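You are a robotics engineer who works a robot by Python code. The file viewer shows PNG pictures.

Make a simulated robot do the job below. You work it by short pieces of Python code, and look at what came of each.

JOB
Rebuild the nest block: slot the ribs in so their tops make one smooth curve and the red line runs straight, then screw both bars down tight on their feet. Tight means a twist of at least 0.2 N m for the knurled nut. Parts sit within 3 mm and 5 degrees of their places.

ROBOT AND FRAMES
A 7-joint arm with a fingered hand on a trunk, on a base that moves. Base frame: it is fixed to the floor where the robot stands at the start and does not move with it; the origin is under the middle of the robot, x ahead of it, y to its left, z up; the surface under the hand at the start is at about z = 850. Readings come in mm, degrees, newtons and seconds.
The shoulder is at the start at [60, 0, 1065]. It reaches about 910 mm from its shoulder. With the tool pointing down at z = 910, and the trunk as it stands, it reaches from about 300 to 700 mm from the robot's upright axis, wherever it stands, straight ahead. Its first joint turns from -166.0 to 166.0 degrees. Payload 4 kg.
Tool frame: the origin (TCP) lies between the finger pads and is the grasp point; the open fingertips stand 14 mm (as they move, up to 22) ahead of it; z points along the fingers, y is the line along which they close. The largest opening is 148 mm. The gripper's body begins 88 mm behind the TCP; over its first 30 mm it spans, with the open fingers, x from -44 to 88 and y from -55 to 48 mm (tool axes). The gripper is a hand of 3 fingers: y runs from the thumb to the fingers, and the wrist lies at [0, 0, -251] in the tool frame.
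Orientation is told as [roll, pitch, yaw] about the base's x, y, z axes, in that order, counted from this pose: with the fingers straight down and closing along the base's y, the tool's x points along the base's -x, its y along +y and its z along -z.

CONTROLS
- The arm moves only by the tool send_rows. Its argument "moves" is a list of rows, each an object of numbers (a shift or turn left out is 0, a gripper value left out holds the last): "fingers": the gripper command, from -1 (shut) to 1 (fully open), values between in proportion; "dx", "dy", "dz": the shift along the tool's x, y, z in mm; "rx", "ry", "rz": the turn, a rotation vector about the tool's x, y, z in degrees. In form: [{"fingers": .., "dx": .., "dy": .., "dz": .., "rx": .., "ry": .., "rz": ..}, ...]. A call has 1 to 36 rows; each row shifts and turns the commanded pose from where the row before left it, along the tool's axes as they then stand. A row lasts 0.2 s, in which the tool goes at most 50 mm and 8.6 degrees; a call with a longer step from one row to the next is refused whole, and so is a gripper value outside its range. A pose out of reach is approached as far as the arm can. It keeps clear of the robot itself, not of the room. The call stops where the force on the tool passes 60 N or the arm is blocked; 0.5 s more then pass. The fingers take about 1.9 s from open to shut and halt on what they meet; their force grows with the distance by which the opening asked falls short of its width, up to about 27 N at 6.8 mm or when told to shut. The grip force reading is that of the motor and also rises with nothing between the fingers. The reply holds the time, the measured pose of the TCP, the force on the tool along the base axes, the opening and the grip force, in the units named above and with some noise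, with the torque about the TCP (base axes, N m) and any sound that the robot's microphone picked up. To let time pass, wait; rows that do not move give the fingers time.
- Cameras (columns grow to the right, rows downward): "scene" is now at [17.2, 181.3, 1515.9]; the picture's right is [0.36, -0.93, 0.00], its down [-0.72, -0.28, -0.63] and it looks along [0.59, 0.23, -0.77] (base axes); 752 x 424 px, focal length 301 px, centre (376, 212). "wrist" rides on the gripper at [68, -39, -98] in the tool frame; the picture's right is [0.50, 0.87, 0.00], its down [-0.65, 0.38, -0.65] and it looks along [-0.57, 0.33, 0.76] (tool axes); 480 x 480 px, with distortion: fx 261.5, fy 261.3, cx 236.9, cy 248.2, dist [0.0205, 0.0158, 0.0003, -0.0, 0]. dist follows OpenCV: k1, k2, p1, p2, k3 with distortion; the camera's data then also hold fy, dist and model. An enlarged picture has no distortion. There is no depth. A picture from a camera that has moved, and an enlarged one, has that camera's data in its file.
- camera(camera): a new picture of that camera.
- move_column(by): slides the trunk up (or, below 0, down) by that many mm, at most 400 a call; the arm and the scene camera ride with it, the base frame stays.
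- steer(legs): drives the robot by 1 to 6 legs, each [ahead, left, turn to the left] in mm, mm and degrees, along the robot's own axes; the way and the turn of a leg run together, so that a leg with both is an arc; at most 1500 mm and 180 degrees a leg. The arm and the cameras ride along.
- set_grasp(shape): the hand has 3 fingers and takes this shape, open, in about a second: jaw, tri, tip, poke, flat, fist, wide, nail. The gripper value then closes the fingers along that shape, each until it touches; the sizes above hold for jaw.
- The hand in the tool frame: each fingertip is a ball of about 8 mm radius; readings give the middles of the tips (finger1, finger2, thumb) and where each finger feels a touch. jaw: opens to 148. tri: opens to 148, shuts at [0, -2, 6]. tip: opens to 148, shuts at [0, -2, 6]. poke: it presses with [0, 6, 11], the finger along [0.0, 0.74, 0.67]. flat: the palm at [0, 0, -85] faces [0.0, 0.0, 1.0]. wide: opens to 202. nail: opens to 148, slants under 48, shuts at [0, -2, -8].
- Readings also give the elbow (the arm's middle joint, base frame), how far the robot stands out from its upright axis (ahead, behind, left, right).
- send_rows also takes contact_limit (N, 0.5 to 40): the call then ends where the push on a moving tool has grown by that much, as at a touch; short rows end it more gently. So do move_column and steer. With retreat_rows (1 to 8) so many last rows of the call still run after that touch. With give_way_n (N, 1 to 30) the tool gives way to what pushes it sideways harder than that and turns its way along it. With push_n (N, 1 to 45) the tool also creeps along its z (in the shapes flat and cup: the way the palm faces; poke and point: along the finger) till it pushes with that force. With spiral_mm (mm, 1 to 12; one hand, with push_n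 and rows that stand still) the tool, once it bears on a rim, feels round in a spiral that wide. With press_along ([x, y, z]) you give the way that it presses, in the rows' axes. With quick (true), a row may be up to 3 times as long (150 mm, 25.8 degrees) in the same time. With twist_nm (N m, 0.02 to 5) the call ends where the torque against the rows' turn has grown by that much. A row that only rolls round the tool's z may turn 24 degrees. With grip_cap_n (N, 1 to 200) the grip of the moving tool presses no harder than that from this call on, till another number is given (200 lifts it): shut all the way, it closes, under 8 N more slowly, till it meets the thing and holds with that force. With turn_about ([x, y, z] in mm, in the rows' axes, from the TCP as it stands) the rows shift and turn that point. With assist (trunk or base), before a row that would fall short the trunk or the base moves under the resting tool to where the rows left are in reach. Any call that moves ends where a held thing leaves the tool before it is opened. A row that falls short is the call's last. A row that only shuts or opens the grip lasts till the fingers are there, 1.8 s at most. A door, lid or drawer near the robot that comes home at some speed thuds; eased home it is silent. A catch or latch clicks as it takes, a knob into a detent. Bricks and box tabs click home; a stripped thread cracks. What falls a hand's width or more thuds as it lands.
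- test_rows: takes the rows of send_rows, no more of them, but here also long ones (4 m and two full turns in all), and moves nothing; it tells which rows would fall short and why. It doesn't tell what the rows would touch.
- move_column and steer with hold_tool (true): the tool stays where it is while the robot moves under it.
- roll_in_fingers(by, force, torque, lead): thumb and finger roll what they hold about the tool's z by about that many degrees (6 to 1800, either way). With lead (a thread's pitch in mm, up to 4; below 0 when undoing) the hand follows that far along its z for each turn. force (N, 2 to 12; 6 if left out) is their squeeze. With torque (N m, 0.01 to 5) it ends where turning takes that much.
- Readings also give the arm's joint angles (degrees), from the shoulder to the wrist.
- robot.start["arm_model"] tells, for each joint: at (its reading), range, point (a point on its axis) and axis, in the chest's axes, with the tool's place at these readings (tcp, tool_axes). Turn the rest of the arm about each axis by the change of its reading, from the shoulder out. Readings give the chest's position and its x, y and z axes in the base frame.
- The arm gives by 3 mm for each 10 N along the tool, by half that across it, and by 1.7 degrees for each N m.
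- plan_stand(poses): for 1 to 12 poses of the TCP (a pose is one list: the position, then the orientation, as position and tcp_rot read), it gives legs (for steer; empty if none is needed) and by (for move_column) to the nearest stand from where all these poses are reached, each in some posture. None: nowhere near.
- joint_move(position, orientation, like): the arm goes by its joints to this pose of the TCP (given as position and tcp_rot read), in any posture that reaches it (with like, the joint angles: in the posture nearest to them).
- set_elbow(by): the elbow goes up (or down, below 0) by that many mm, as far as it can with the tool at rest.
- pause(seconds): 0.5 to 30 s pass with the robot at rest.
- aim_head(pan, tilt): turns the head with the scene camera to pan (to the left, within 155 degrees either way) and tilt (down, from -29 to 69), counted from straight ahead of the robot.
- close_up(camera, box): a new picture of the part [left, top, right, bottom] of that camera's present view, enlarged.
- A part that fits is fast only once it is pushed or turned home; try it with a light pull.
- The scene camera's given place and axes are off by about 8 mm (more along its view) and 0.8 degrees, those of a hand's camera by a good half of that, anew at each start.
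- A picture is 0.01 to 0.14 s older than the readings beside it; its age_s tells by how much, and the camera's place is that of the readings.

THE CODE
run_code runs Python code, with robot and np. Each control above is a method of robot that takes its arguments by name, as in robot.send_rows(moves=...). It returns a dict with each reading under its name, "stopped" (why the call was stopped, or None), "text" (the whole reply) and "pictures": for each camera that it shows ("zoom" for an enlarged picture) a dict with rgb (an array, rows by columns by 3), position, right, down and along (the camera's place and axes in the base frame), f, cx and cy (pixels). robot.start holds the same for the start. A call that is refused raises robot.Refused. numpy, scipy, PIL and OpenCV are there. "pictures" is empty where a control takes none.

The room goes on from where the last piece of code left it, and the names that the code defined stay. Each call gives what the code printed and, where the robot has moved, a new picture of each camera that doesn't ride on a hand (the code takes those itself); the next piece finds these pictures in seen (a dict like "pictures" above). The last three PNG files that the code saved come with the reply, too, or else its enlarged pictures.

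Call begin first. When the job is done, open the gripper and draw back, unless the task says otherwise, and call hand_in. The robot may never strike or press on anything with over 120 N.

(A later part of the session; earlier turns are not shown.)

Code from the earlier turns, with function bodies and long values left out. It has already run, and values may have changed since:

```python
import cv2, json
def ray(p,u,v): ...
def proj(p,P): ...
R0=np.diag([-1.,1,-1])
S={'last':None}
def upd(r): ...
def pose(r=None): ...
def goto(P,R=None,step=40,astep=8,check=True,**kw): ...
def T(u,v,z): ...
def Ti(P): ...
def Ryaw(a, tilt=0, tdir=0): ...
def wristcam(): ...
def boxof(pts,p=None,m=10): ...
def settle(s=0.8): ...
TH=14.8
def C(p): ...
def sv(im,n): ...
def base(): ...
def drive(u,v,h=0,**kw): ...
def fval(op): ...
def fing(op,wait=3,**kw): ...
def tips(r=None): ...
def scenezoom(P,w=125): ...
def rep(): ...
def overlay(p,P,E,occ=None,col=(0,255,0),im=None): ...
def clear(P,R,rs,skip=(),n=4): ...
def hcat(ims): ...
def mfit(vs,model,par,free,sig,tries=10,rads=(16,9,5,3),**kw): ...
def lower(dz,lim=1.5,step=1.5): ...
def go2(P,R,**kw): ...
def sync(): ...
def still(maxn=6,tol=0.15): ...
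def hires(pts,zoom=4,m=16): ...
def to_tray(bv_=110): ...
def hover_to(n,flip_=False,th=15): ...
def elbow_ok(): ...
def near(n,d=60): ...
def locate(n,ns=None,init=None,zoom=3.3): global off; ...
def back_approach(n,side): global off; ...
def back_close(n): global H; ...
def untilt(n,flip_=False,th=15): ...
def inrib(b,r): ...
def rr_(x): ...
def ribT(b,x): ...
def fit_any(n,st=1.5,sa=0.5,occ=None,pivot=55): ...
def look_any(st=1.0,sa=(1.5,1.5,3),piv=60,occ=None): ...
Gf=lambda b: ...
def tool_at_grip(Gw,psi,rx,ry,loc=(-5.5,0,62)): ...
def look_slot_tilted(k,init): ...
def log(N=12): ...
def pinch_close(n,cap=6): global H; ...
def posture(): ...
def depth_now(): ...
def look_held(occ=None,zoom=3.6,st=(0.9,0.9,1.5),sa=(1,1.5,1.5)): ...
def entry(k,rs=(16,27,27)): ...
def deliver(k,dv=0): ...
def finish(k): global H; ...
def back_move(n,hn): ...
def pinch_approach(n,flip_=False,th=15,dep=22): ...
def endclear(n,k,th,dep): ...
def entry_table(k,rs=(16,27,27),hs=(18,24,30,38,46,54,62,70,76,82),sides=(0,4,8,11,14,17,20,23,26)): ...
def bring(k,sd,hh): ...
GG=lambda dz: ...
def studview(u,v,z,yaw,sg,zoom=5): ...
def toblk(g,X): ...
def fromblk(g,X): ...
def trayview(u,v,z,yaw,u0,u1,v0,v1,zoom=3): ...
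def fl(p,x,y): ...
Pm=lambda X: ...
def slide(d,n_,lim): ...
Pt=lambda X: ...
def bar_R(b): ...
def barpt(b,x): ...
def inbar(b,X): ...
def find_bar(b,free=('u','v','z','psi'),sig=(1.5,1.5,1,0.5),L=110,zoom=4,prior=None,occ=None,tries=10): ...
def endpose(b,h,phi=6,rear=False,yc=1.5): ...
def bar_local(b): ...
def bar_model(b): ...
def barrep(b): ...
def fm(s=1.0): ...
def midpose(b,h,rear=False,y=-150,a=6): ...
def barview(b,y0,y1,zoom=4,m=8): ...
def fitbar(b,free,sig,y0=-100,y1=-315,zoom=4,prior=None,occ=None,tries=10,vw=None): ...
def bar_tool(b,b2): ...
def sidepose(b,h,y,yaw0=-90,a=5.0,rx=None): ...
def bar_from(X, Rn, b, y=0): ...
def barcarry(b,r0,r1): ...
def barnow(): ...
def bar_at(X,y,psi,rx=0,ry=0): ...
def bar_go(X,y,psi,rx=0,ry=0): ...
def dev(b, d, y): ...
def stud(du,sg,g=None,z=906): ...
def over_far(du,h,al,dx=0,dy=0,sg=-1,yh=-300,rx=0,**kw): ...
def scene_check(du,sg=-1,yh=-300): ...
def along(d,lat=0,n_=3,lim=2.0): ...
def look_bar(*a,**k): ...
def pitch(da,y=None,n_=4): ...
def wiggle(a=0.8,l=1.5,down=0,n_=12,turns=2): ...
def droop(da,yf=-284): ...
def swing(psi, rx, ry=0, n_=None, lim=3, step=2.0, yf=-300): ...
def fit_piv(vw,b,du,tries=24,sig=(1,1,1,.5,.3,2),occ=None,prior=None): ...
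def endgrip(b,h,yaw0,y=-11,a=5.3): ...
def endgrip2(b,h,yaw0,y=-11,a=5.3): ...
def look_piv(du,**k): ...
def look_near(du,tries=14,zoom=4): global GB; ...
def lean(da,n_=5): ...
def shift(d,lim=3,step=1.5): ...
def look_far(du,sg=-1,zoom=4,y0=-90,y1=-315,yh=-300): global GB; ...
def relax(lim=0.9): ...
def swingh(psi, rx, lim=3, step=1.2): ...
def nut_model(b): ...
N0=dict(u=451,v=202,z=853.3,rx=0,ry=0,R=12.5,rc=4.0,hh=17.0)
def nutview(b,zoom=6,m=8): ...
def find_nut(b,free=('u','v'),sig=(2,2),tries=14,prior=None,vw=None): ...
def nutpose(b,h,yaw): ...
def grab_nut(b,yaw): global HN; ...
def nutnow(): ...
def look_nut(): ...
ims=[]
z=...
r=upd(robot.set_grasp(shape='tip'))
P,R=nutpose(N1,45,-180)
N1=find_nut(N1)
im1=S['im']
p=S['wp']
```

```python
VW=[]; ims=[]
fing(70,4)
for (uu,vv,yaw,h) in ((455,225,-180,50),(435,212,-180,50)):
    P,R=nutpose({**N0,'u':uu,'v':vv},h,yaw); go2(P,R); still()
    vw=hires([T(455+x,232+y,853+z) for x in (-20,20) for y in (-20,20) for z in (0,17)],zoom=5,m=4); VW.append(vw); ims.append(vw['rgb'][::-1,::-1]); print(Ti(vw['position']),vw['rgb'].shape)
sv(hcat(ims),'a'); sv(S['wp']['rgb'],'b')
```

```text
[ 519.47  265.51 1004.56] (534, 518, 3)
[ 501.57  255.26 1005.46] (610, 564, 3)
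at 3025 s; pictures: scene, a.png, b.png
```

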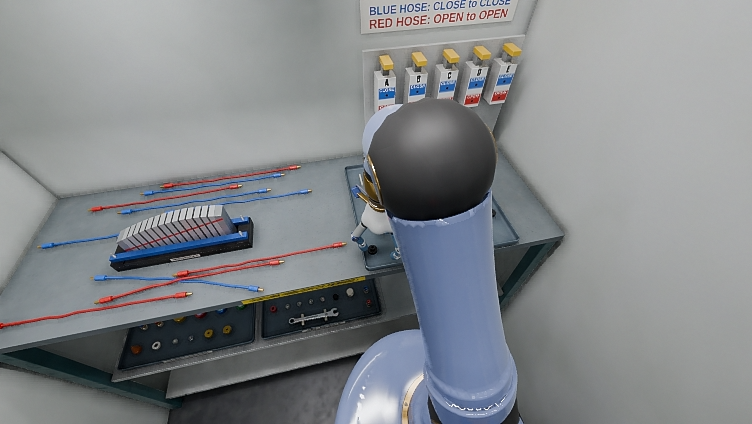

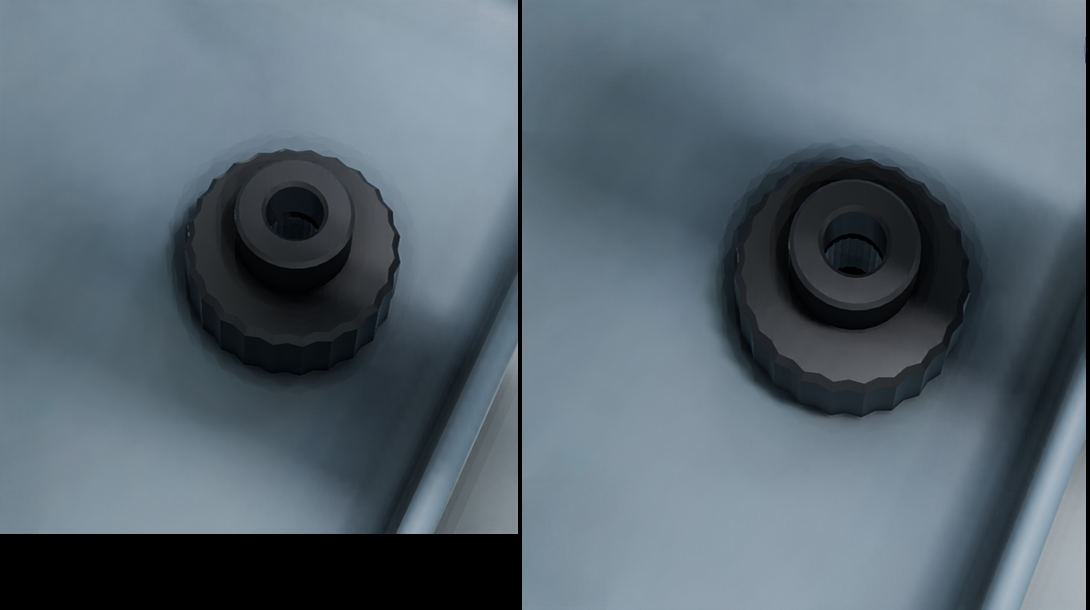

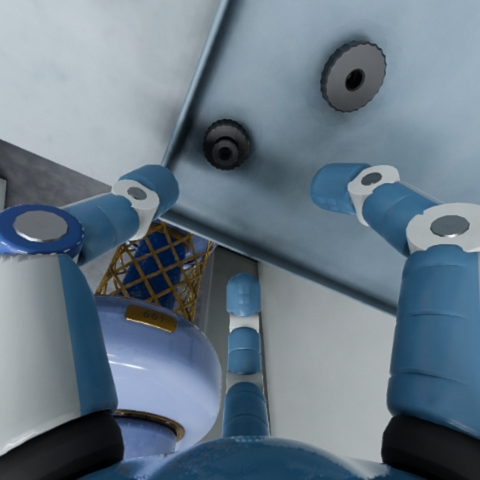

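```python
def rayf(vw,x,y,x0=0):
    H,W=vw['rgb'].shape[:2]; o,d=ray(vw,W-(x-x0),H-y); return Ti(o),Ti(d)
def atz(od,z): o,d=od; return o+d*(z-o[2])/d[2]
def zabove(od,X):
    o,d=od; t=((X-o)[:2]@d[:2])/(d[:2]@d[:2]); return (o+d*t)
for vw,x0,pts in ((VW[0],0,dict(lo=(291,375),up=(291,344),L=(187,247),R=(400,247),far=(293,149),cl=(235,213),cr=(354,213),cb=(293,292),ct=(293,268))),(VW[1],522,dict(lo=(850,417),up=(850,391),L=(735,274),R=(970,274),far=(852,156),cl=(789,245),cr=(921,245),cb=(853,328),ct=(853,310)))):
    rr={k:rayf(vw,*q,x0) for k,q in pts.items()}
    A=atz(rr['lo'],853.9); B=zabove(rr['up'],A); zf=B[2]+0.6
    c=(atz(rr['up'],B[2])+atz(rr['far'],B[2]))/2; D=np.linalg.norm(atz(rr['L'],B[2])-atz(rr['R'],B[2]))
    cc=(rr['cl'][1]+rr['cr'][1])/2; Cc=zabove((rr['cl'][0],cc),c); d=np.linalg.norm(atz(rr['cl'],Cc[2])-atz(rr['cr'],Cc[2]))
    Bc=atz(rr['cb'],zf); Ct=zabove(rr['ct'],Bc)
    print('head h',zf-853.3,'D',D,'centre',c,'collar top',Cc[2]+0.5-853.3,Ct[2]+.5-853.3,'d',d)
```

```text
head h 9.938709869277432 D 25.12986570288811 centre [453.13 234.47 862.64] collar top 16.712227003846124 16.437893538618255 d 13.6135390266338
head h 10.26822883621412 D 25.402269963460757 centre [452.03 235.07 862.97] collar top 16.30087335493397 16.1021724634478 d 13.855446562762015
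at 3025 s; pictures: none, as the robot has not moved
```

```python
N0['hh']=16.6; N1['hh']=16.6
fing(36,4)
P,R=nutpose(N1,45,-180); go2(P,R); N1=find_nut(N1,sig=(1,1),tries=8)
P,R=nutpose(N1,20,-180); go2(P,R); N1=find_nut(N1,sig=(1,1),tries=8)
def tipmean(n=4):
    A=[]
    for i in range(n):
        r=robot.pause(seconds=0.5); A.append(r['fingertips'])
    return np.mean(A,0)
tl=tipmean(); print(tl)
P,R=pose(); c=Ti(P+tl@R.T); print(c,c.mean(0)-[N1['u'],N1['v'],N1['z']])
goto(*nutpose(N1,13,-180),step=2,contact_limit=2); N1=find_nut(N1,sig=(1,1),tries=8)
P,R=pose(); c=Ti(P+tl@R.T); print(c,c.mean(0)-[N1['u'],N1['v'],N1['z']])
lower(6,lim=1.5,step=1); still(); P,R=pose(); c=Ti(P+tl@R.T); print(c,c.mean(0)-[N1['u'],N1['v'],N1['z']]); rep()
sv(S['im'],'a')
```

```text
{'u': 508.1, 'v': 199.79, 'z': 853.3, 'rx': 0.0, 'ry': 0.0, 'R': 12.65, 'rc': 3.3, 'med': 0.81, 'n': 76.0, 'N': 124.0, 'sc': 43.8}
{'u': 508.23, 'v': 199.81, 'z': 853.3, 'rx': 0.0, 'ry': 0.0, 'R': 12.65, 'rc': 3.3, 'med': 0.76, 'n': 78.0, 'N': 128.0, 'sc': 45.11}
[[ 22.   13.3   6.6]
 [-22.7  12.9   6. ]
 [  0.2 -26.    6.5]]
[[529.31 186.27 871.95]
 [484.61 186.49 872.63]
 [507.35 225.48 872.18]] [-1.14 -0.39 18.95]
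{'u': 509.77, 'v': 200.87, 'z': 853.3, 'rx': 0.0, 'ry': 0.0, 'R': 12.65, 'rc': 3.3, 'med': 0.77, 'n': 72.0, 'N': 126.0, 'sc': 44.03}
[[531.44 187.24 865.13]
 [486.74 187.91 865.82]
 [509.88 226.67 865.39]] [-0.41 -0.26 12.15]
lowered 3.5 stop stopped in row 4: the force on the tool changed by as much as was asked; the commanded pose now lies on the row's line, as far along as the tool got F [0.16 0.26 0.6 ]
[[528.76 186.36 863.4 ]
 [484.06 186.97 864.13]
 [507.14 225.76 863.66]] [-3.12 -1.17 10.43]
35.7 gf 0.0 F [0.4 0.5 0.9] tips [[530.1, 186.5, 863.8], [484.1, 187.0, 864.1], [506.4, 226.6, 864.6]] touch [None, None, [506.3, 227.8, 854.7]]
at 3039 s; pictures: scene, a.png
```

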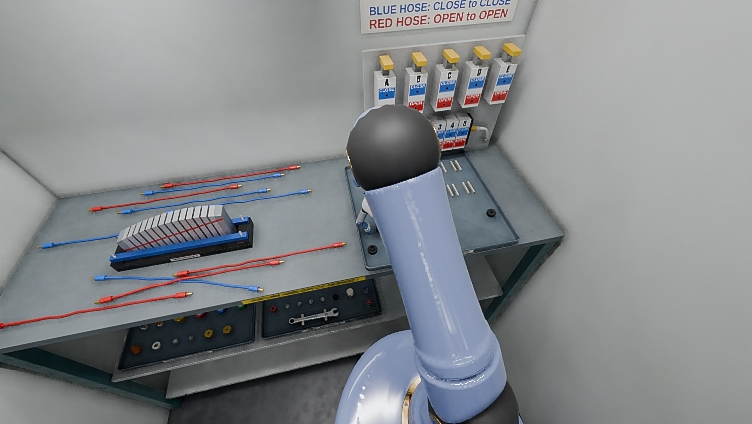

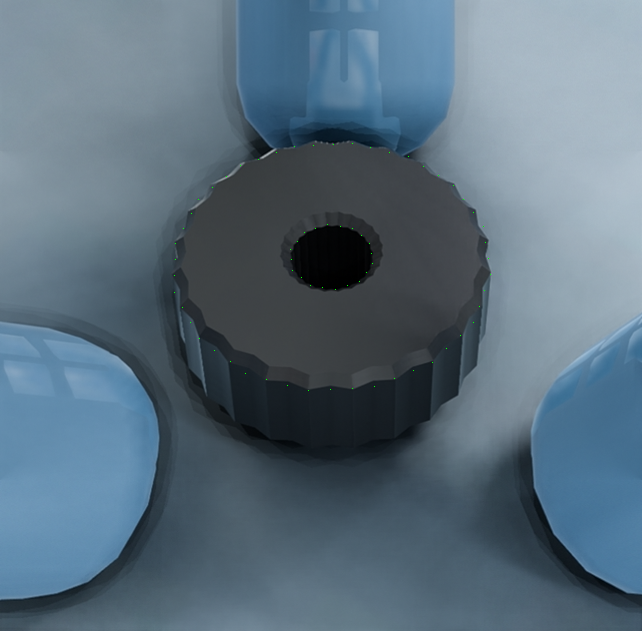

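```python
shift((2.0,0.8,0),lim=3,step=1); still()
N1=find_nut(N1,sig=(1,1),tries=8); P,R=pose(); c=Ti(P+tl@R.T); print(c.mean(0)-[N1['u'],N1['v'],N1['z']])
fing(26,2,grip_cap_n=6); fing(10,5,grip_cap_n=6); settle(0.8); still(); rep()
def tstate(n=3):
    A=[];B=[];O=[];G=[]
    for i in range(n):
        r=robot.pause(seconds=0.5); A.append(r['fingertips']); O.append(r['opening']); G.append(r['gripper_force'])
        B.append([t if t is not None else [np.nan]*3 for t in r.get('touch',[None]*3)])
    upd(r); print('t',r['t'],'op %.1f gf %.1f'%(np.mean(O),np.mean(G)),'tips',np.mean(A,0).round(1).tolist(),'touch',np.mean(B,0).round(1).tolist())
tstate()
b=find_nut(N1,sig=(1,1),tries=10); P,R=pose(); HN=dict(b=b,loc=R.T@(T(b['u'],b['v'],b['z'])-P),ax=R.T@np.array([0,0,1.])); print(HN['loc'])
ims=[S['vw']['rgb'][::-1,::-1]]; BOX=boxof([T(b['u']+x,b['v']+y,b['z']+z) for x in (-16,16) for y in (-16,16) for z in (0,17)],S['wp'],4); print(BOX)
cx_,cy_=(BOX[0]+BOX[2])/2,(BOX[1]+BOX[3])/2; NB=[float(cx_-48),float(cy_-48),float(cx_+48),float(cy_+48)]
def nz(): return robot.close_up(camera='wrist',box=NB)['pictures']['zoom']['rgb'][::-1,::-1]
ims=[nz()]
goto(P+[0,0,4],R,step=2); still(); tstate(); ims.append(nz())
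settle(30); tstate(); ims.append(nz())
sv(hcat(ims),'a')
```

```text
{'u': 508.64, 'v': 198.8, 'z': 853.3, 'rx': 0.0, 'ry': 0.0, 'R': 12.65, 'rc': 3.3, 'med': 0.81, 'n': 71.0, 'N': 120.0, 'sc': 42.6}
[ 2.28  1.02 10.56]
21.2 gf 6.0 F [0.  0.2 1.4] tips [[527.3, 190.6, 864.3], [494.5, 190.4, 865.1], [511.3, 217.6, 864.6]] touch [[522.0, 192.7, 862.7], [499.5, 192.7, 863.5], [511.5, 213.3, 864.9]]
t 3047.1 op 21.2 gf 6.2 tips [[16.3, 9.2, 6.0], [-16.5, 9.6, 5.2], [0.1, -17.7, 5.8]] touch [[10.7, 7.0, 6.7], [-11.8, 7.3, 6.9], [0.0, -13.1, 6.5]]
{'u': 511.63, 'v': 201.28, 'z': 853.3, 'rx': 0.0, 'ry': 0.0, 'R': 12.65, 'rc': 3.3, 'med': 0.89, 'n': 65.0, 'N': 117.0, 'sc': 40.51}
[ 0.52 -1.39 17.03]
[np.float64(195.30239362474603), np.float64(175.8165269116625), np.float64(296.245343517472), np.float64(275.37214264209246)]
t 3050.2 op 21.2 gf 5.9 tips [[16.3, 9.2, 6.0], [-16.5, 9.6, 5.2], [0.1, -17.7, 5.8]] touch [[11.3, 5.9, 6.0], [-10.9, 6.1, 6.4], [0.1, -13.0, 6.2]]
t 3081.8 op 20.7 gf 5.9 tips [[16.3, 9.2, 6.0], [-15.9, 9.5, 6.1], [0.1, -17.7, 5.8]] touch [[10.8, 7.2, 6.2], [-10.7, 5.9, 6.0], [-0.2, -12.0, 5.9]]
at 3082 s; pictures: scene, a.png
```

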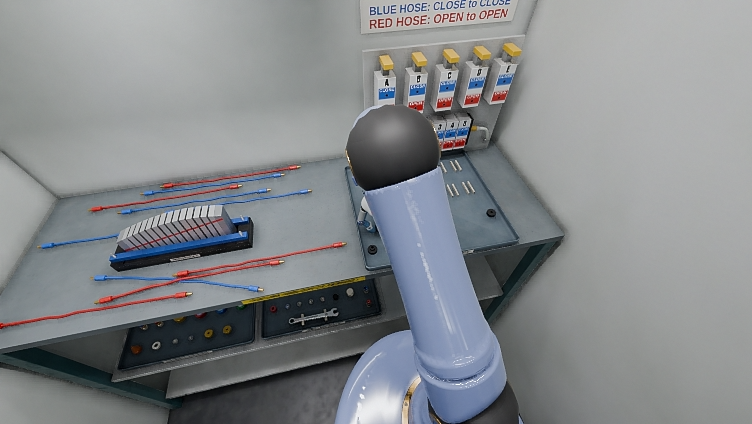

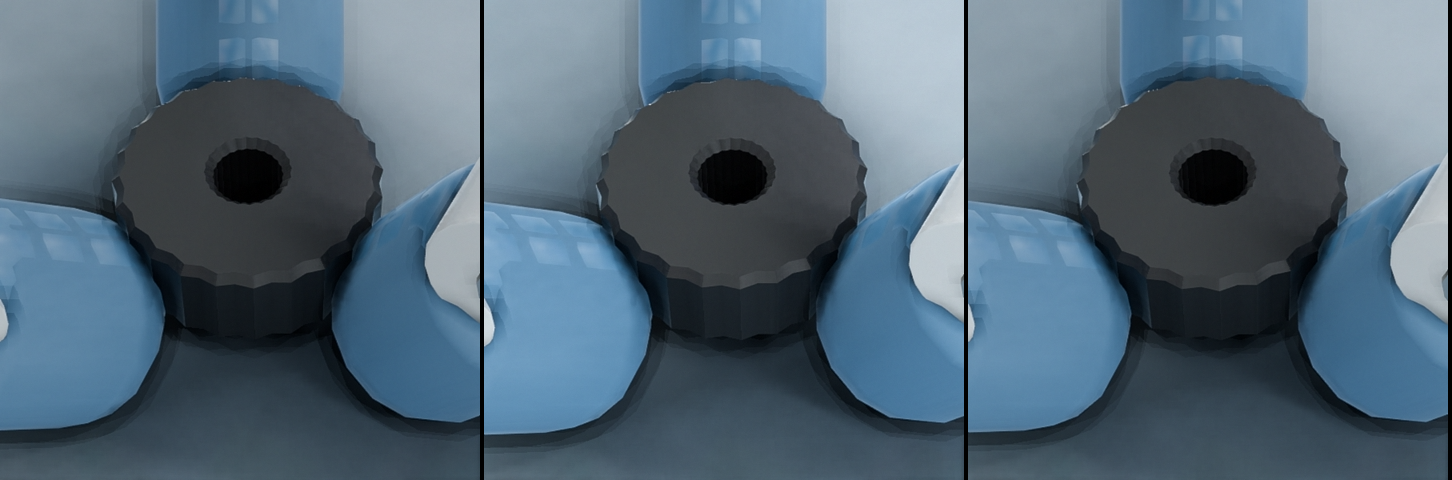

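```python
rows=[{'dz':-8},{'dz':8},{'dz':-8},{'dz':8},{'dx':12},{'dx':-12},{'dy':12},{'dy':-12},{'rz':8},{'rz':-8}]*2
r=upd(robot.send_rows(moves=rows)); print(r['stopped']); still(); tstate(); ims=[nz()]
P,R=pose(); go2(P+[0,0,25],R,vmax=6); still(); tstate(); ims.append(nz())
sv(hcat(ims),'a')
```

```text
None
t 3088.2 op 21.5 gf 6.2 tips [[14.8, 9.0, 5.5], [-16.1, 10.0, 6.1], [0.1, -17.7, 5.8]] touch [[9.7, 5.4, 6.1], [-11.1, 6.0, 5.8], [0.2, -11.8, 5.8]]
t 3092.6 op 20.7 gf 5.9 tips [[15.7, 8.7, 5.8], [-15.3, 9.8, 5.4], [0.1, -17.7, 5.8]] touch [[11.0, 7.5, 6.0], [-11.0, 6.9, 6.3], [-0.1, -12.0, 6.1]]
at 3093 s; pictures: scene, a.png
```

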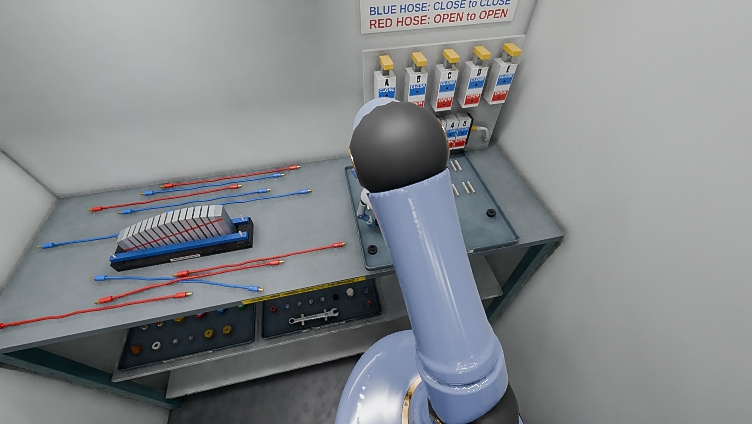

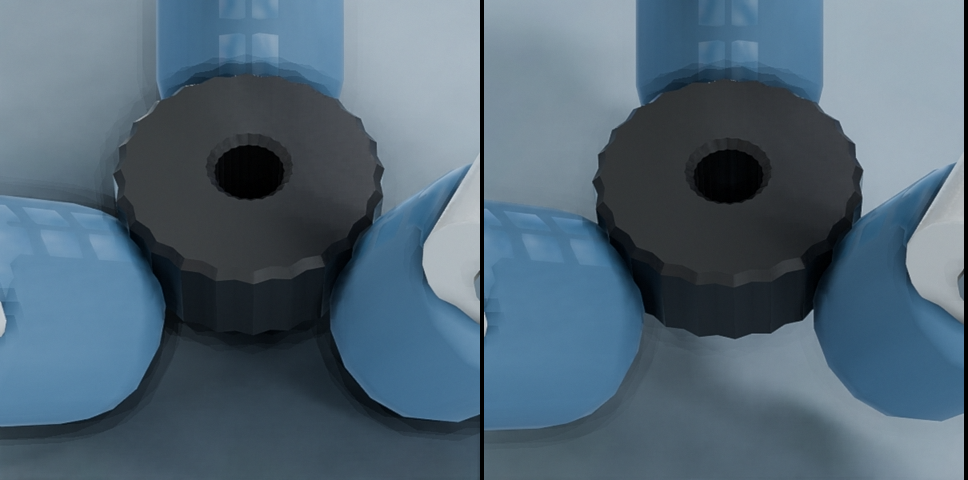

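```python
P,R=pose(); Pt=T(462,195,912); go2(Pt,R,vmax=8); 
for y in (-130,-80,-30):
    go2(Pt,Ryaw(y),amax=6); print(y,S['last']['joint angles'],Ti(S['last']['elbow']))
still(); tstate(); im0=nz(); print(base(),Ti(pose()[0]))
sv(hcat([im0,S['wp']['rgb'][::-1,::-1]]),'a')
```

```text
-130 [-17.2, 21.4, -16.2, 114.9, 8.1, 45.1, 34.4] [ 211.49  213.25 1366.7 ]
-80 [-8.2, 21.0, -5.5, 115.0, 2.7, 44.2, -10.2] [ 211.79  197.55 1370.3 ]
-30 [1.3, 20.6, 5.2, 115.1, -2.3, 44.3, -56.3] [ 211.02  175.83 1370.5 ]
t 3108.8 op 21.6 gf 5.8 tips [[16.5, 8.2, 6.2], [-15.9, 8.5, 6.0], [-0.2, -19.2, 6.2]] touch [[10.8, 6.0, 5.8], [-10.9, 5.9, 5.7], [-0.1, -13.0, 6.1]]
(array([ -3.77, 181.07]), -1.3000000000000007) [461.81 193.35 912.9 ]
at 3109 s; pictures: scene, a.png
```

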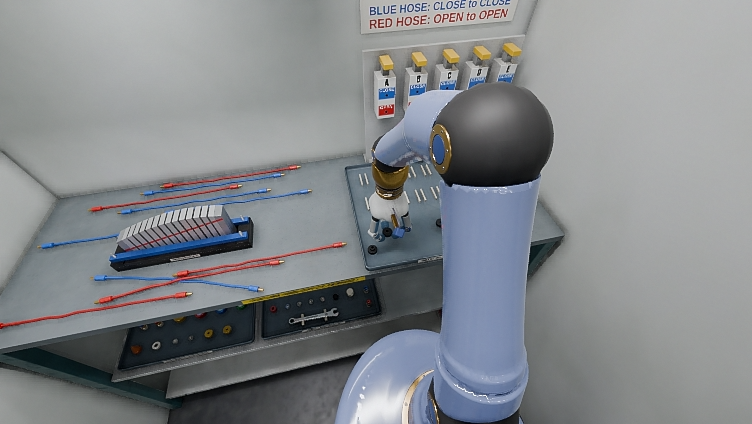

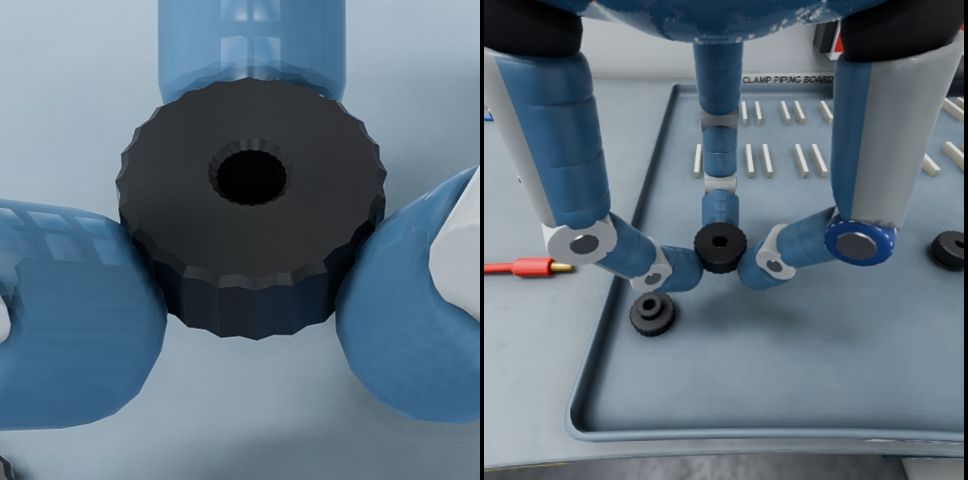

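```python
drive(0,700); print(base(),Ti(pose()[0])); still(); tstate()
go2(T(470,855,935),Ryaw(-30),vmax=12); still(); tstate(); print(S['last']['joint angles'])
P=T(*stud(-27,1,z=937)); 
for y in range(-60,5,5):
    print(y,[clear(T(*stud(-27,1,z=z_)),Ryaw(y),[r_]*3,n=1) for z_,r_ in ((923,19),(908,19),(908,23))])
sv(hcat([nz(),S['wp']['rgb'][::-1,::-1]]),'a')
```

```text
(array([  7.99, 697.29]), -1.5) [469.3  711.83 914.2 ]
t 3115.3 op 22.0 gf 6.2 tips [[16.5, 8.2, 6.2], [-15.9, 8.5, 6.0], [-0.2, -19.2, 6.2]] touch [[10.9, 6.0, 5.7], [-10.8, 5.9, 6.2], [0.1, -12.9, 5.8]]
t 3122.1 op 20.0 gf 5.9 tips [[16.0, 8.6, 6.2], [-16.0, 9.5, 5.6], [-0.1, -17.9, 6.4]] touch [[10.9, 5.9, 5.9], [-11.0, 5.9, 6.3], [0.0, -12.5, 5.7]]
[-14.9, 22.7, 9.2, 107.6, -4.4, 49.9, -35.3]
-60 [[(-5.7, 'endL', 11)], [(-9.8, 'endL', 11)], [(-10.5, 'endL', 11)]]
-55 [[(-3.0, 'endL', 11)], [(-6.6, 'endL', 11)], [(-7.9, 'endL', 11)]]
-50 [[(-0.0, 'endL', 11)], [(-2.9, 'endL', 11)], [(-3.8, 'endL', 11)]]
-45 [[(3.1, 'endL', 11)], [(0.9, 'endL', 11)], [(0.4, 'endL', 11)]]
-40 [[(6.3, 'endL', 11)], [(4.8, 'endL', 11)], [(4.7, 'endL', 11)]]
-35 [[(9.5, 'endL', 11)], [(8.8, 'endL', 11)], [(8.8, 'endL', 11)]]
-30 [[(9.8, 'endL', 22)], [(9.8, 'endL', 22)], [(11.4, 'endL', 22)]]
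-25 [[(8.0, 'endL', 22)], [(8.0, 'endL', 22)], [(9.3, 'endL', 22)]]
-20 [[(6.1, 'endL', 22)], [(6.1, 'endL', 22)], [(7.3, 'endL', 22)]]
-15 [[(4.2, 'endL', 22)], [(4.2, 'endL', 22)], [(5.1, 'endL', 22)]]
-10 [[(2.3, 'endL', 22)], [(2.3, 'endL', 22)], [(2.9, 'endL', 22)]]
-5 [[(0.4, 'endL', 22)], [(0.4, 'endL', 22)], [(0.6, 'endL', 22)]]
0 [[(-2.1, 'endL', 21)], [(-2.4, 'f5', 20)], [(-2.4, 'b4', 20)]]
at 3122 s; pictures: scene, a.png
```

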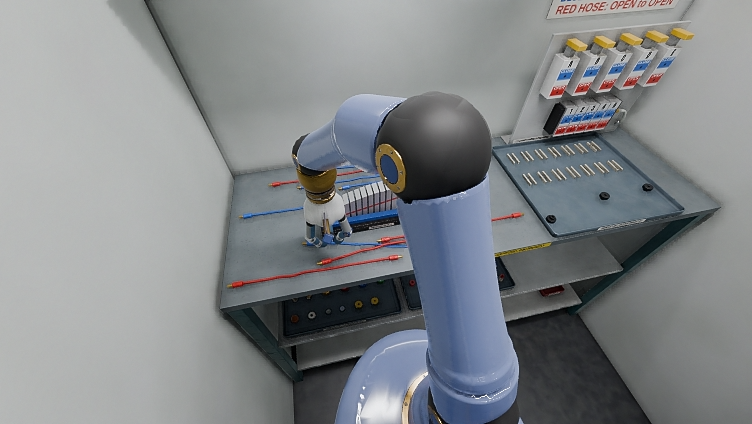

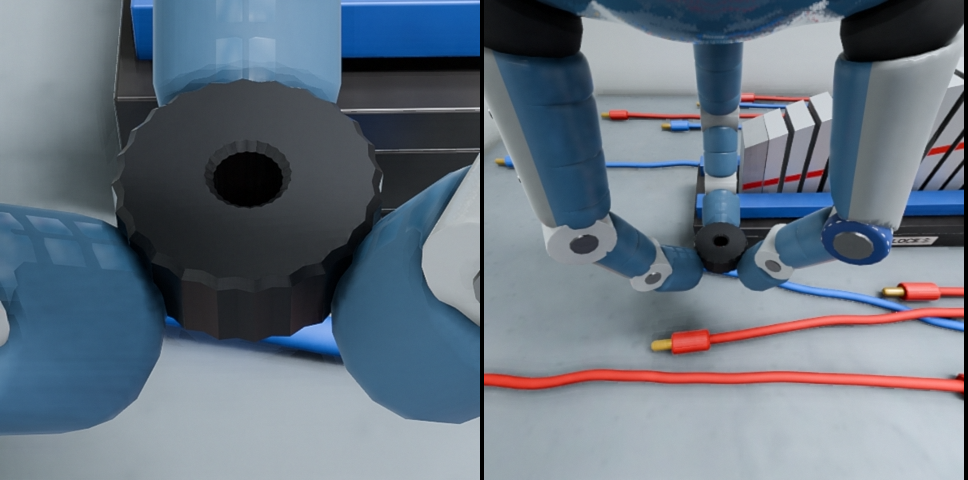

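```python
HN['loc']=np.array([0,-0.5,16.8]); HN['ax']=np.array([0,0,-1.]); HN['b']['hh']=16.6
def nutnow():
    P,R=pose(); X=Ti(P+R@HN['loc']); a=Ti(R@HN['ax']); c=X+16.6*a
    return {**HN['b'],'u':c[0],'v':c[1],'z':c[2]-16.6,'rx':np.degrees(-np.arcsin(a[1])),'ry':np.degrees(np.arcsin(a[0]))},X
def nutto(X,yaw,**kw):
    R=Ryaw(yaw); return go2(T(*X)-R@HN['loc'],R,**kw)
nutto(stud(-27,1,z=926)+[-30,0,0],-30,vmax=10); nutto(stud(-27,1,z=924),-30,vmax=6); still()
d=look_nut(); im1=S['im']
vw=hires([T(*(stud(-27,1,z=z_)+[a_,b_,0])) for a_ in (-25,15) for b_ in (-20,20) for z_ in (880,925)],zoom=6,m=4)
im=vw['rgb'].copy()
for zz in (906,891.3): q=proj(vw,T(*stud(-27,1,z=zz))); cv2.drawMarker(im,(int(q[0]),int(q[1])),(255,0,0),0,9,1)
sv(hcat([im1,im[::-1,::-1]]),'a'); sv(S['wp']['rgb'][::-1,::-1],'b'); print(nutnow()[1])
```

```text
{'u': 538.25, 'v': 861.79, 'z': 926.5, 'rx': 0.12, 'ry': -0.32, 'R': 12.65, 'rc': 3.3, 'med': 0.7, 'n': 75.0, 'N': 120.0, 'sc': 43.29}
nut jump [-1.84 -0.51  0.95] loc [ 0.  -0.5 16.8]
[540.18 862.33 925.54]
at 3128 s; pictures: scene, a.png, b.png
```

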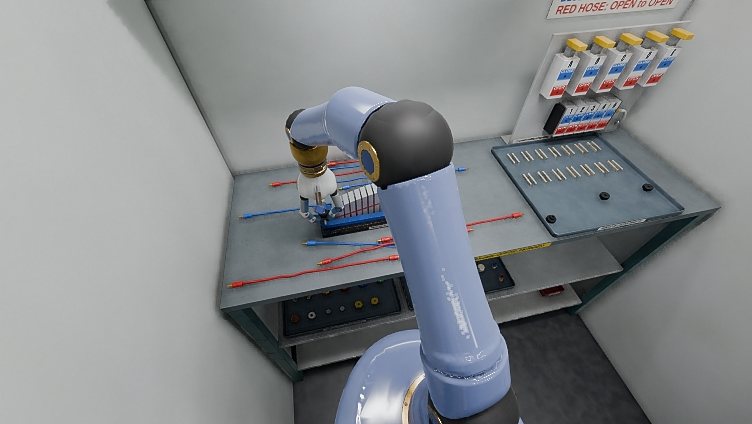

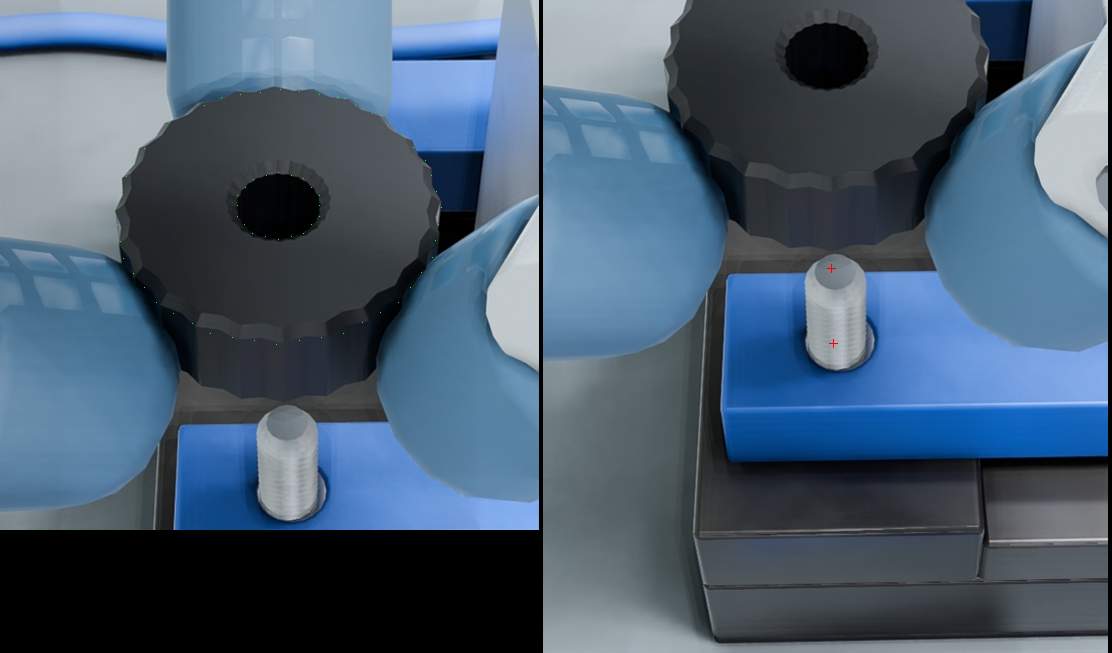

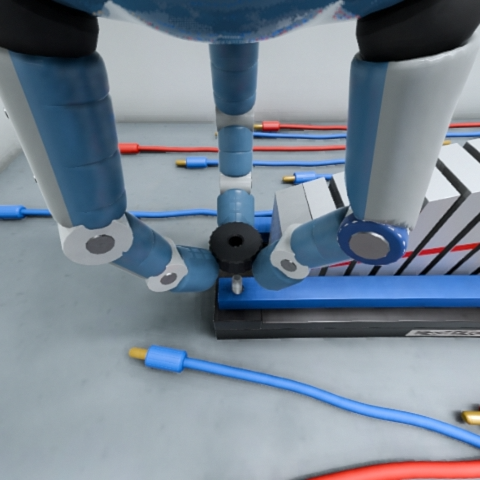

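```python
def nut_update():
    b,X=nutnow(); f=find_nut(b,('u','v','z'),(.4,.4,.4),tries=8,prior={'z':2}); d=np.array([f[k]-b[k] for k in 'uvz']); P,R=pose(); HN['loc']=HN['loc']+R.T@T(*d); print('jump',d,'loc',HN['loc'])
nut_update()
ST=stud(-27,1)+[-0.3,-0.2,0]
def centre_nut(z,yaw,tol=0.5,n_=4):
    for i in range(n_):
        X=nutnow()[1]; e=np.array([ST[0],ST[1],z])-X
        if np.hypot(e[0],e[1])<tol and abs(e[2])<1.5: break
        P,R=pose(); goto(P+T(*e),Ryaw(yaw),step=2,contact_limit=2); still()
    print('nut-stud',nutnow()[1]-ST)
nutto([ST[0],ST[1],911],-30,vmax=4); still(); centre_nut(909,-30)
lower(8,lim=1.5,step=0.8); still(); print('nut-stud',nutnow()[1]-ST); tstate(); fm()
sv(hcat([nz(),S['wp']['rgb'][::-1,::-1]]),'a')
```

```text
{'u': 538.13, 'v': 861.79, 'z': 926.64, 'rx': 0.12, 'ry': -0.32, 'R': 12.65, 'rc': 3.3, 'med': 0.68, 'n': 71.0, 'N': 121.0, 'sc': 43.05}
jump [-1.96 -0.51  1.1 ] loc [ 1.44 -1.91 15.69]
nut-stud [-1.01  1.12  4.52]
lowered 3.4 stop stopped in row 5: the force on the tool changed by as much as was asked; the commanded pose now lies on the row's line, as far along as the tool got F [-0.34 -0.72  1.12]
nut-stud [-0.4   0.87  1.26]
t 3142.0 op 20.3 gf 5.9 tips [[16.0, 9.3, 5.6], [-16.7, 10.2, 6.0], [-0.1, -17.9, 6.4]] touch [[11.2, 6.3, 5.7], [-11.1, 7.4, 5.9], [-0.2, -11.6, 6.0]]
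F [-0.15 -0.85  1.01] M [-0.01  0.    0.03] gf 5.7 op 20.0 z 922.8
at 3143 s; pictures: scene, a.png
```

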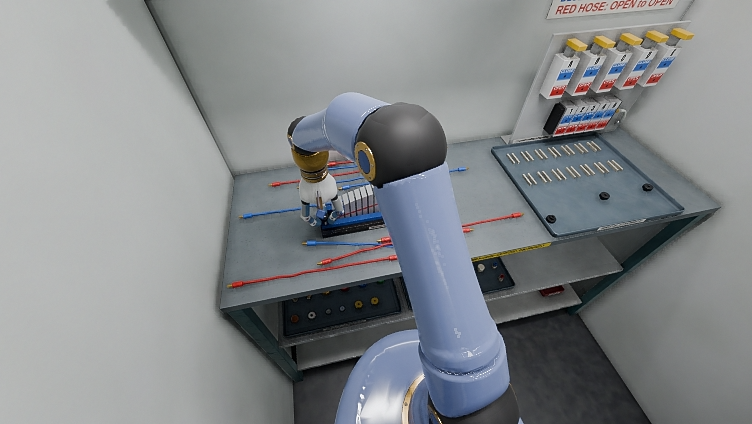

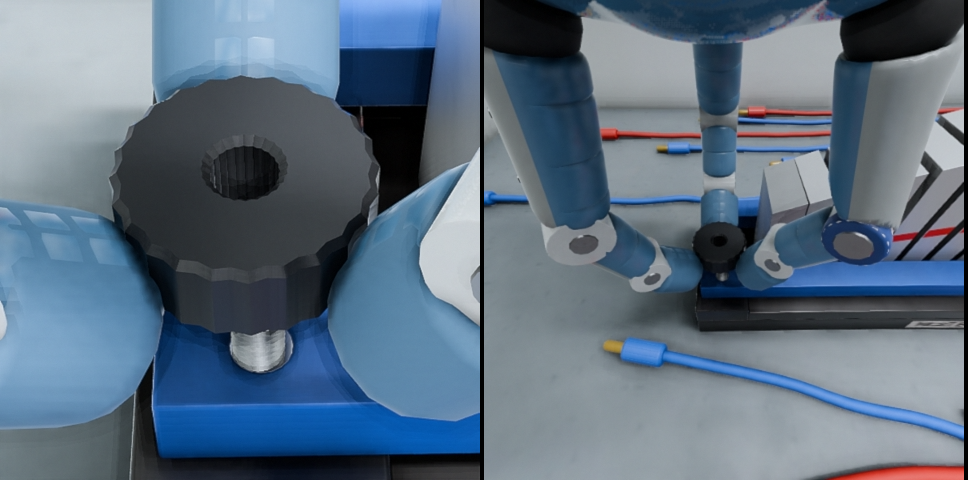

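```python
shift((-0.2,-1.2,0),lim=3,step=1.3); still(); print('nut-stud',nutnow()[1]-ST); fm()
lower(5,lim=1.5,step=0.8); still(); print('nut-stud',nutnow()[1]-ST); tstate(); fm()
sv(hcat([nz(),S['wp']['rgb'][::-1,::-1]]),'a')
```

```text
nut-stud [-0.64 -0.9   0.76]
F [-0.5   0.18  0.42] M [-0.    0.03  0.  ] gf 6.2 op 20.0 z 922.2
lowered 0.5 stop stopped in row 4: the force on the tool changed by as much as was asked; the commanded pose now lies on the row's line, as far along as the tool got F [-0.47  0.03  0.96]
nut-stud [-0.81 -0.77  0.26]
t 3149.5 op 20.7 gf 5.8 tips [[15.4, 9.4, 6.0], [-16.7, 10.2, 6.0], [-0.1, -17.9, 6.4]] touch [[10.9, 6.7, 6.3], [-11.1, 6.9, 5.7], [-0.2, -12.2, 6.1]]
F [-0.16  0.2   0.72] M [ 0.    0.   -0.02] gf 5.9 op 21.0 z 922.3
at 3150 s; pictures: scene, a.png
```

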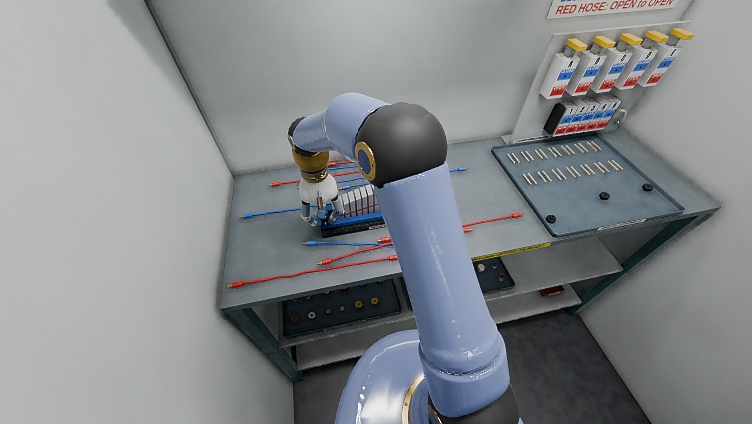

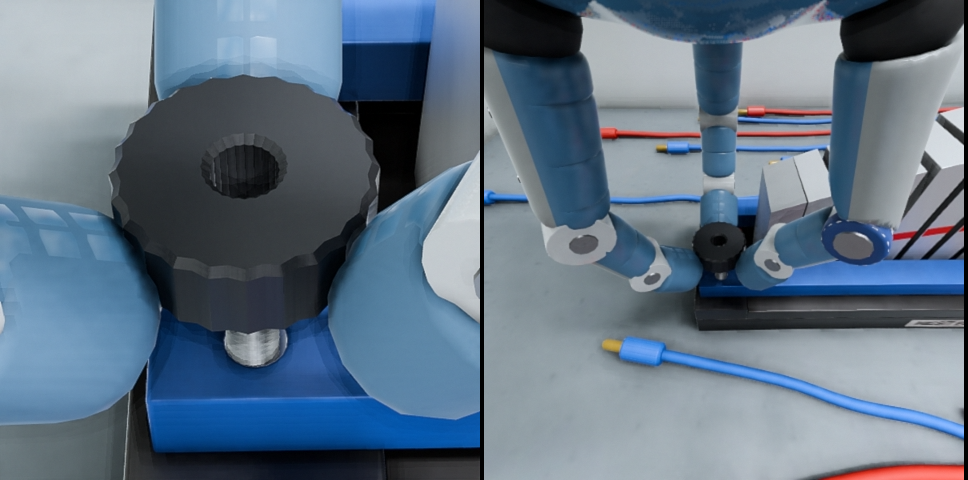

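```python
def probe(a=1.5,push=None):
    for d in ((-a,0,0),(2*a,0,0),(-a,0,0),(0,-a,0),(0,2*a,0),(0,-a,0)):
        P,R=pose(); dd=R.T@T(*d)/2; kw=dict(push_n=push) if push else {}
        r=upd(robot.send_rows(moves=[dict(dx=float(dd[0]),dy=float(dd[1]),dz=float(dd[2]))]*2+[{}]*4,**kw)); F=Ti(r['mean force']); sync()
        print(d,'X',(nutnow()[1]-ST).round(1),'F',F.round(2),r['stopped'])
probe(1.2,push=1.5)
sv(hcat([nz(),S['wp']['rgb'][::-1,::-1]]),'a')
```

```text
(-1.2, 0, 0) X [-1.5  0.4 -2.8] F [-0.08  0.44 -0.2 ] None
(2.4, 0, 0) X [-0.3  0.3 -6.3] F [-1.81 -0.1   0.3 ] None
(-1.2, 0, 0) X [-0.  -0.4 -7.6] F [-0.77 -0.28 -0.06] None
(0, -1.2, 0) X [ -0.9  -1.  -10.6] F [-0.84  1.71  0.67] None
(0, 2.4, 0) X [ 0.3 -0.1 -9.9] F [-1.38 -2.01  1.59] None
(0, -1.2, 0) X [  0.2  -0.3 -10. ] F [-0.53 -0.77  1.65] None
at 3159 s; pictures: scene, a.png
```

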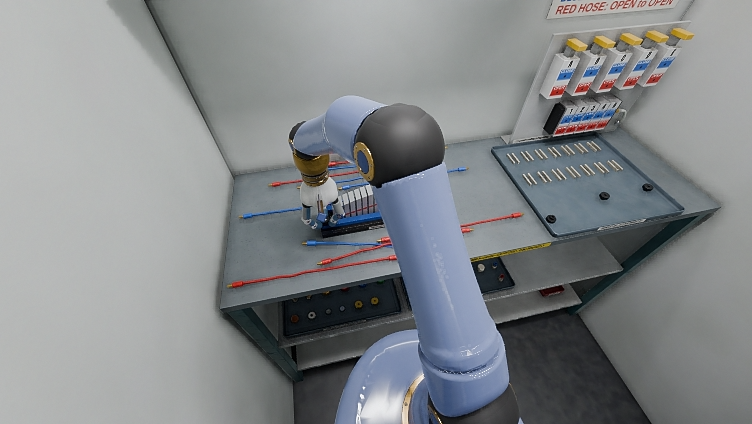

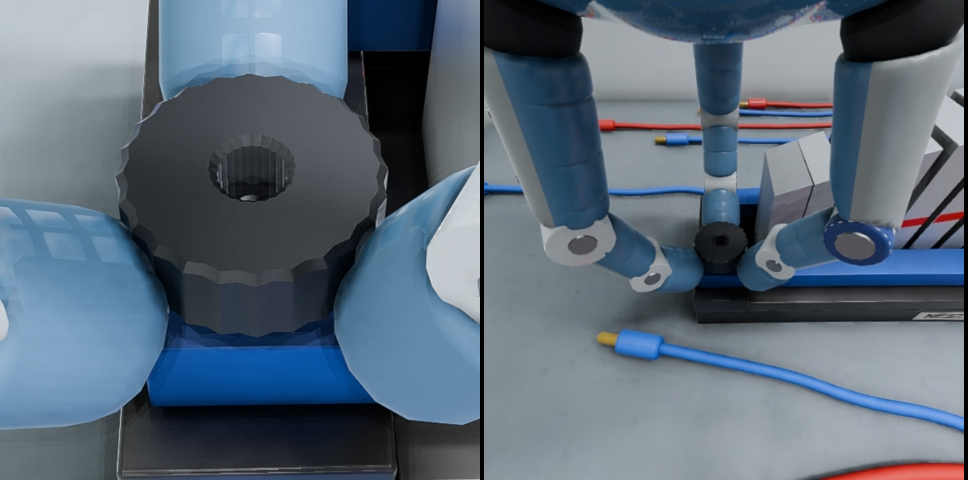

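```python
def yawnow():
    P,R=pose(); M=R@R0.T; return (np.degrees(np.arctan2(M[1,0],M[0,0]))-TH+180)%360-180
def tilt():
    P,R=pose(); return np.degrees(Ti(R[:,2])[:2]).round(2)
def st_(tag=''):
    r=S['last']; print(tag,'yaw %.1f'%yawnow(),'P',Ti(r['position']).round(1),'F',Ti(r.get('mean force',r['force'])).round(1),'Mz',r['torque'][2],'op',r['opening'],'gf',r['gripper_force'],r['stopped'] or '')
def rolls(a,step=8):
    n_=max(1,int(np.ceil(abs(a)/step))); return [{'rz':float(a/n_)}]*n_
def send(rows,**kw): return upd(robot.send_rows(moves=rows,**kw))
P,R=pose(); d=R.T@T(-0.7,-0.5,0)
send([dict(dx=float(d[0]),dy=float(d[1]))]+[{}]*3,push_n=2); sync(); st_('centred'); print(tilt())
send(rolls(yawnow()+42,4)+[{}]*3,push_n=2.5,twist_nm=0.15); sync(); st_('turned'); tstate(); im0=nz()
send([{'fingers':fval(31)}]+[{}]*3); sync(); st_('open'); im1=nz()
sv(hcat([im0,im1,S['wp']['rgb'][::-1,::-1]]),'a')
```

```text
centred yaw -30.0 P [541.6 861.8 911.7] F [0.  1.2 1.6] Mz 0.0 op 21.8 gf 5.6 
[-0.14  0.22]
turned yaw -41.8 P [542.5 860.9 912.3] F [-0.1  0.4  2.4] Mz 0.01 op 21.8 gf 5.6 
t 3163.2 op 23.4 gf 5.8 tips [[15.9, 8.6, 5.0], [-16.4, 9.8, 6.4], [-0.3, -17.5, 4.7]] touch [[10.8, 6.8, 4.9], [-10.6, 6.5, 6.4], [-0.1, -11.6, 5.3]]
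open yaw -41.8 P [542.6 860.9 911.7] F [ 0.1 -0.1  0.4] Mz 0.0 op 32.1 gf 0.1
at 3165 s; pictures: scene, a.png
```

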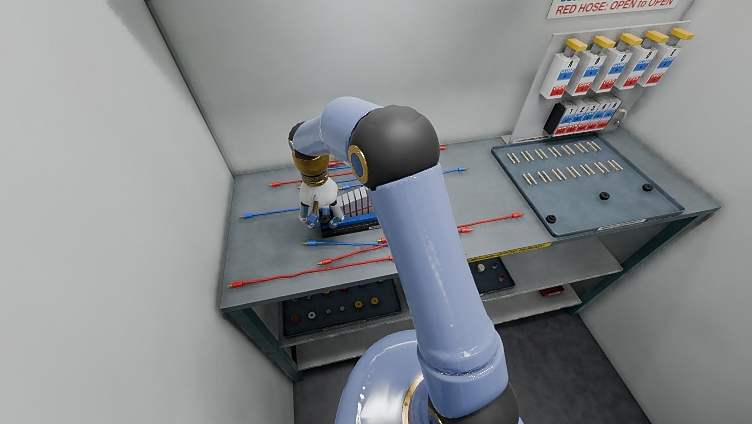

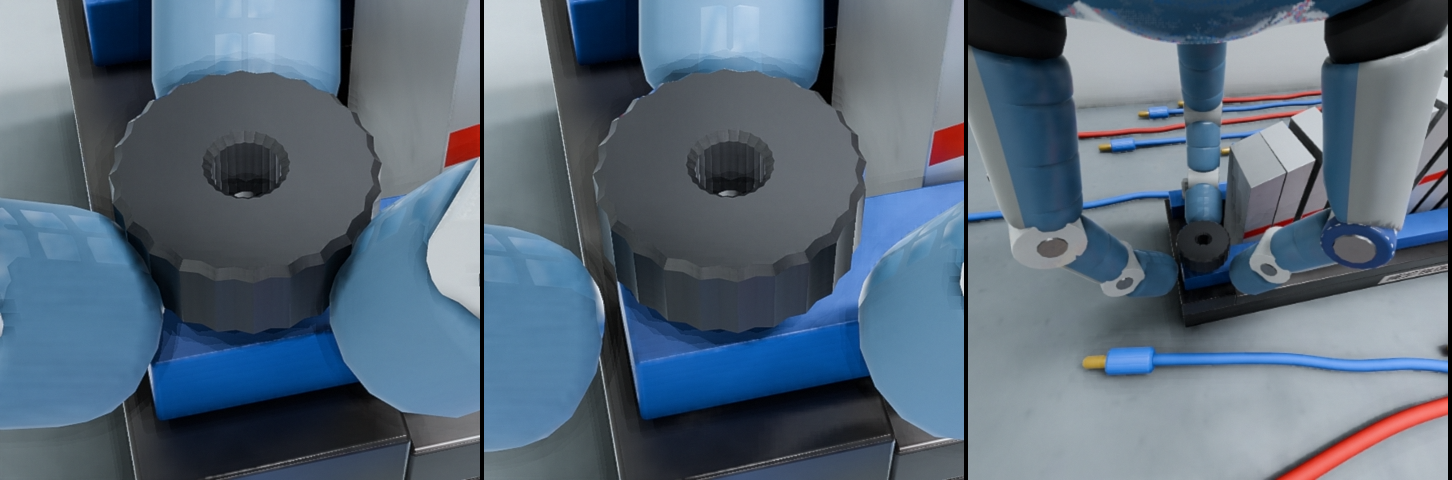

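```python
def nutz(du,sg,z0,show_=True):
    still(); s=stud(du,sg); b={**N0,'u':s[0],'v':s[1],'z':z0}
    vw=hires([T(s[0]+x,s[1]+y,z) for x in (-17,17) for y in (-17,17) for z in (886,z0+17)],zoom=6,m=4)
    f=mfit([vw],nut_model,b,['u','v','z'],[.5,.5,.8],rads=(24,12,6,3),ds=1.0,tries=8,minc=1.5,prior={'u':3,'v':3})
    o=Ti(vw['position']); c=np.array([f['u'],f['v'],f['z']+16.6]); X=zabove((o,c-o),s); S['im']=overlay(vw,*nut_model(f))[::-1,::-1]
    if show_: print('nut fit',c.round(1),'n',f['n'],'on the stud axis: bottom z %.2f'%(X[2]-16.6),'side %.2f'%np.linalg.norm(X[:2]-s[:2]))
    return X[2]-16.6
def stroke(y0,y1,cap=6,push=None,tw=0.1,op=31,v=True,step=8):
    r=send(rolls(yawnow()-y0,10)+[{}]); F0=Ti(r['force'])
    if np.linalg.norm(F0)>4 or r['stopped']: st_('BACK'); raise RuntimeError('touch on the way back')
    r=send([{'fingers':fval(10)}]+[{}]*2,grip_cap_n=cap); F1=Ti(r.get('mean force',r['force'])); gf=r['gripper_force']
    kw=dict(push_n=push) if push else {}
    r=send(rolls(yawnow()-y1,step)+[{}]*2,twist_nm=tw,**kw); stp=r['stopped']; F2=Ti(r.get('mean force',r['force'])); Mz=r['torque'][2]; y=yawnow(); Pp=Ti(r['position'])
    if v: print('t %.0f'%r['t'],'gf',gf,'Fclose',F1.round(1),'Fend',F2.round(1),'Mz',Mz,'yaw %.0f'%y,'P',Pp.round(1),'op',r['opening'],stp or '')
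    send([{'fingers':fval(op)}]+[{}])
    return dict(F1=F1,F2=F2,Mz=Mz,stop=stp,yaw=y,P=Pp)
nutz(-27,1,895)
for i in range(4): stroke(-14,-43,push=2)
nutz(-27,1,895); sv(hcat([S['im'],S['wp']['rgb'][::-1,::-1]]),'a')
```

```text
nut fit [540.6 860.6 913.5] n 54 on the stud axis: bottom z 895.72 side 1.55
t 3169 gf 6.6 Fclose [-0.   0.   0.1] Fend [-0.1 -0.3  0.4] Mz 0.05 yaw -43 P [541.7 861.4 908.5] op 22.7 
BACK yaw -14.1 P [538.1 862.5 908.8] F [-10.6   1.4   1. ] Mz -0.29 op 32.2 gf 0.1 
Traceback (most recent call last):
  File "code233", line 18, in <module>
    for i in range(4): stroke(-14,-43,push=2)
                       ~~~~~~^^^^^^^^^^^^^^^^
  File "code233", line 10, in stroke
    if np.linalg.norm(F0)>4 or r['stopped']: st_('BACK'); raise RuntimeError('touch on the way back')
                                                          ^^^^^^^^^^^^^^^^^^^^^^^^^^^^^^^^^^^^^^^^^^^
RuntimeError: touch on the way back
at 3171 s; pictures: scene, 7016_zoom.png, 7017_zoom.png, 7018_zoom.png
```

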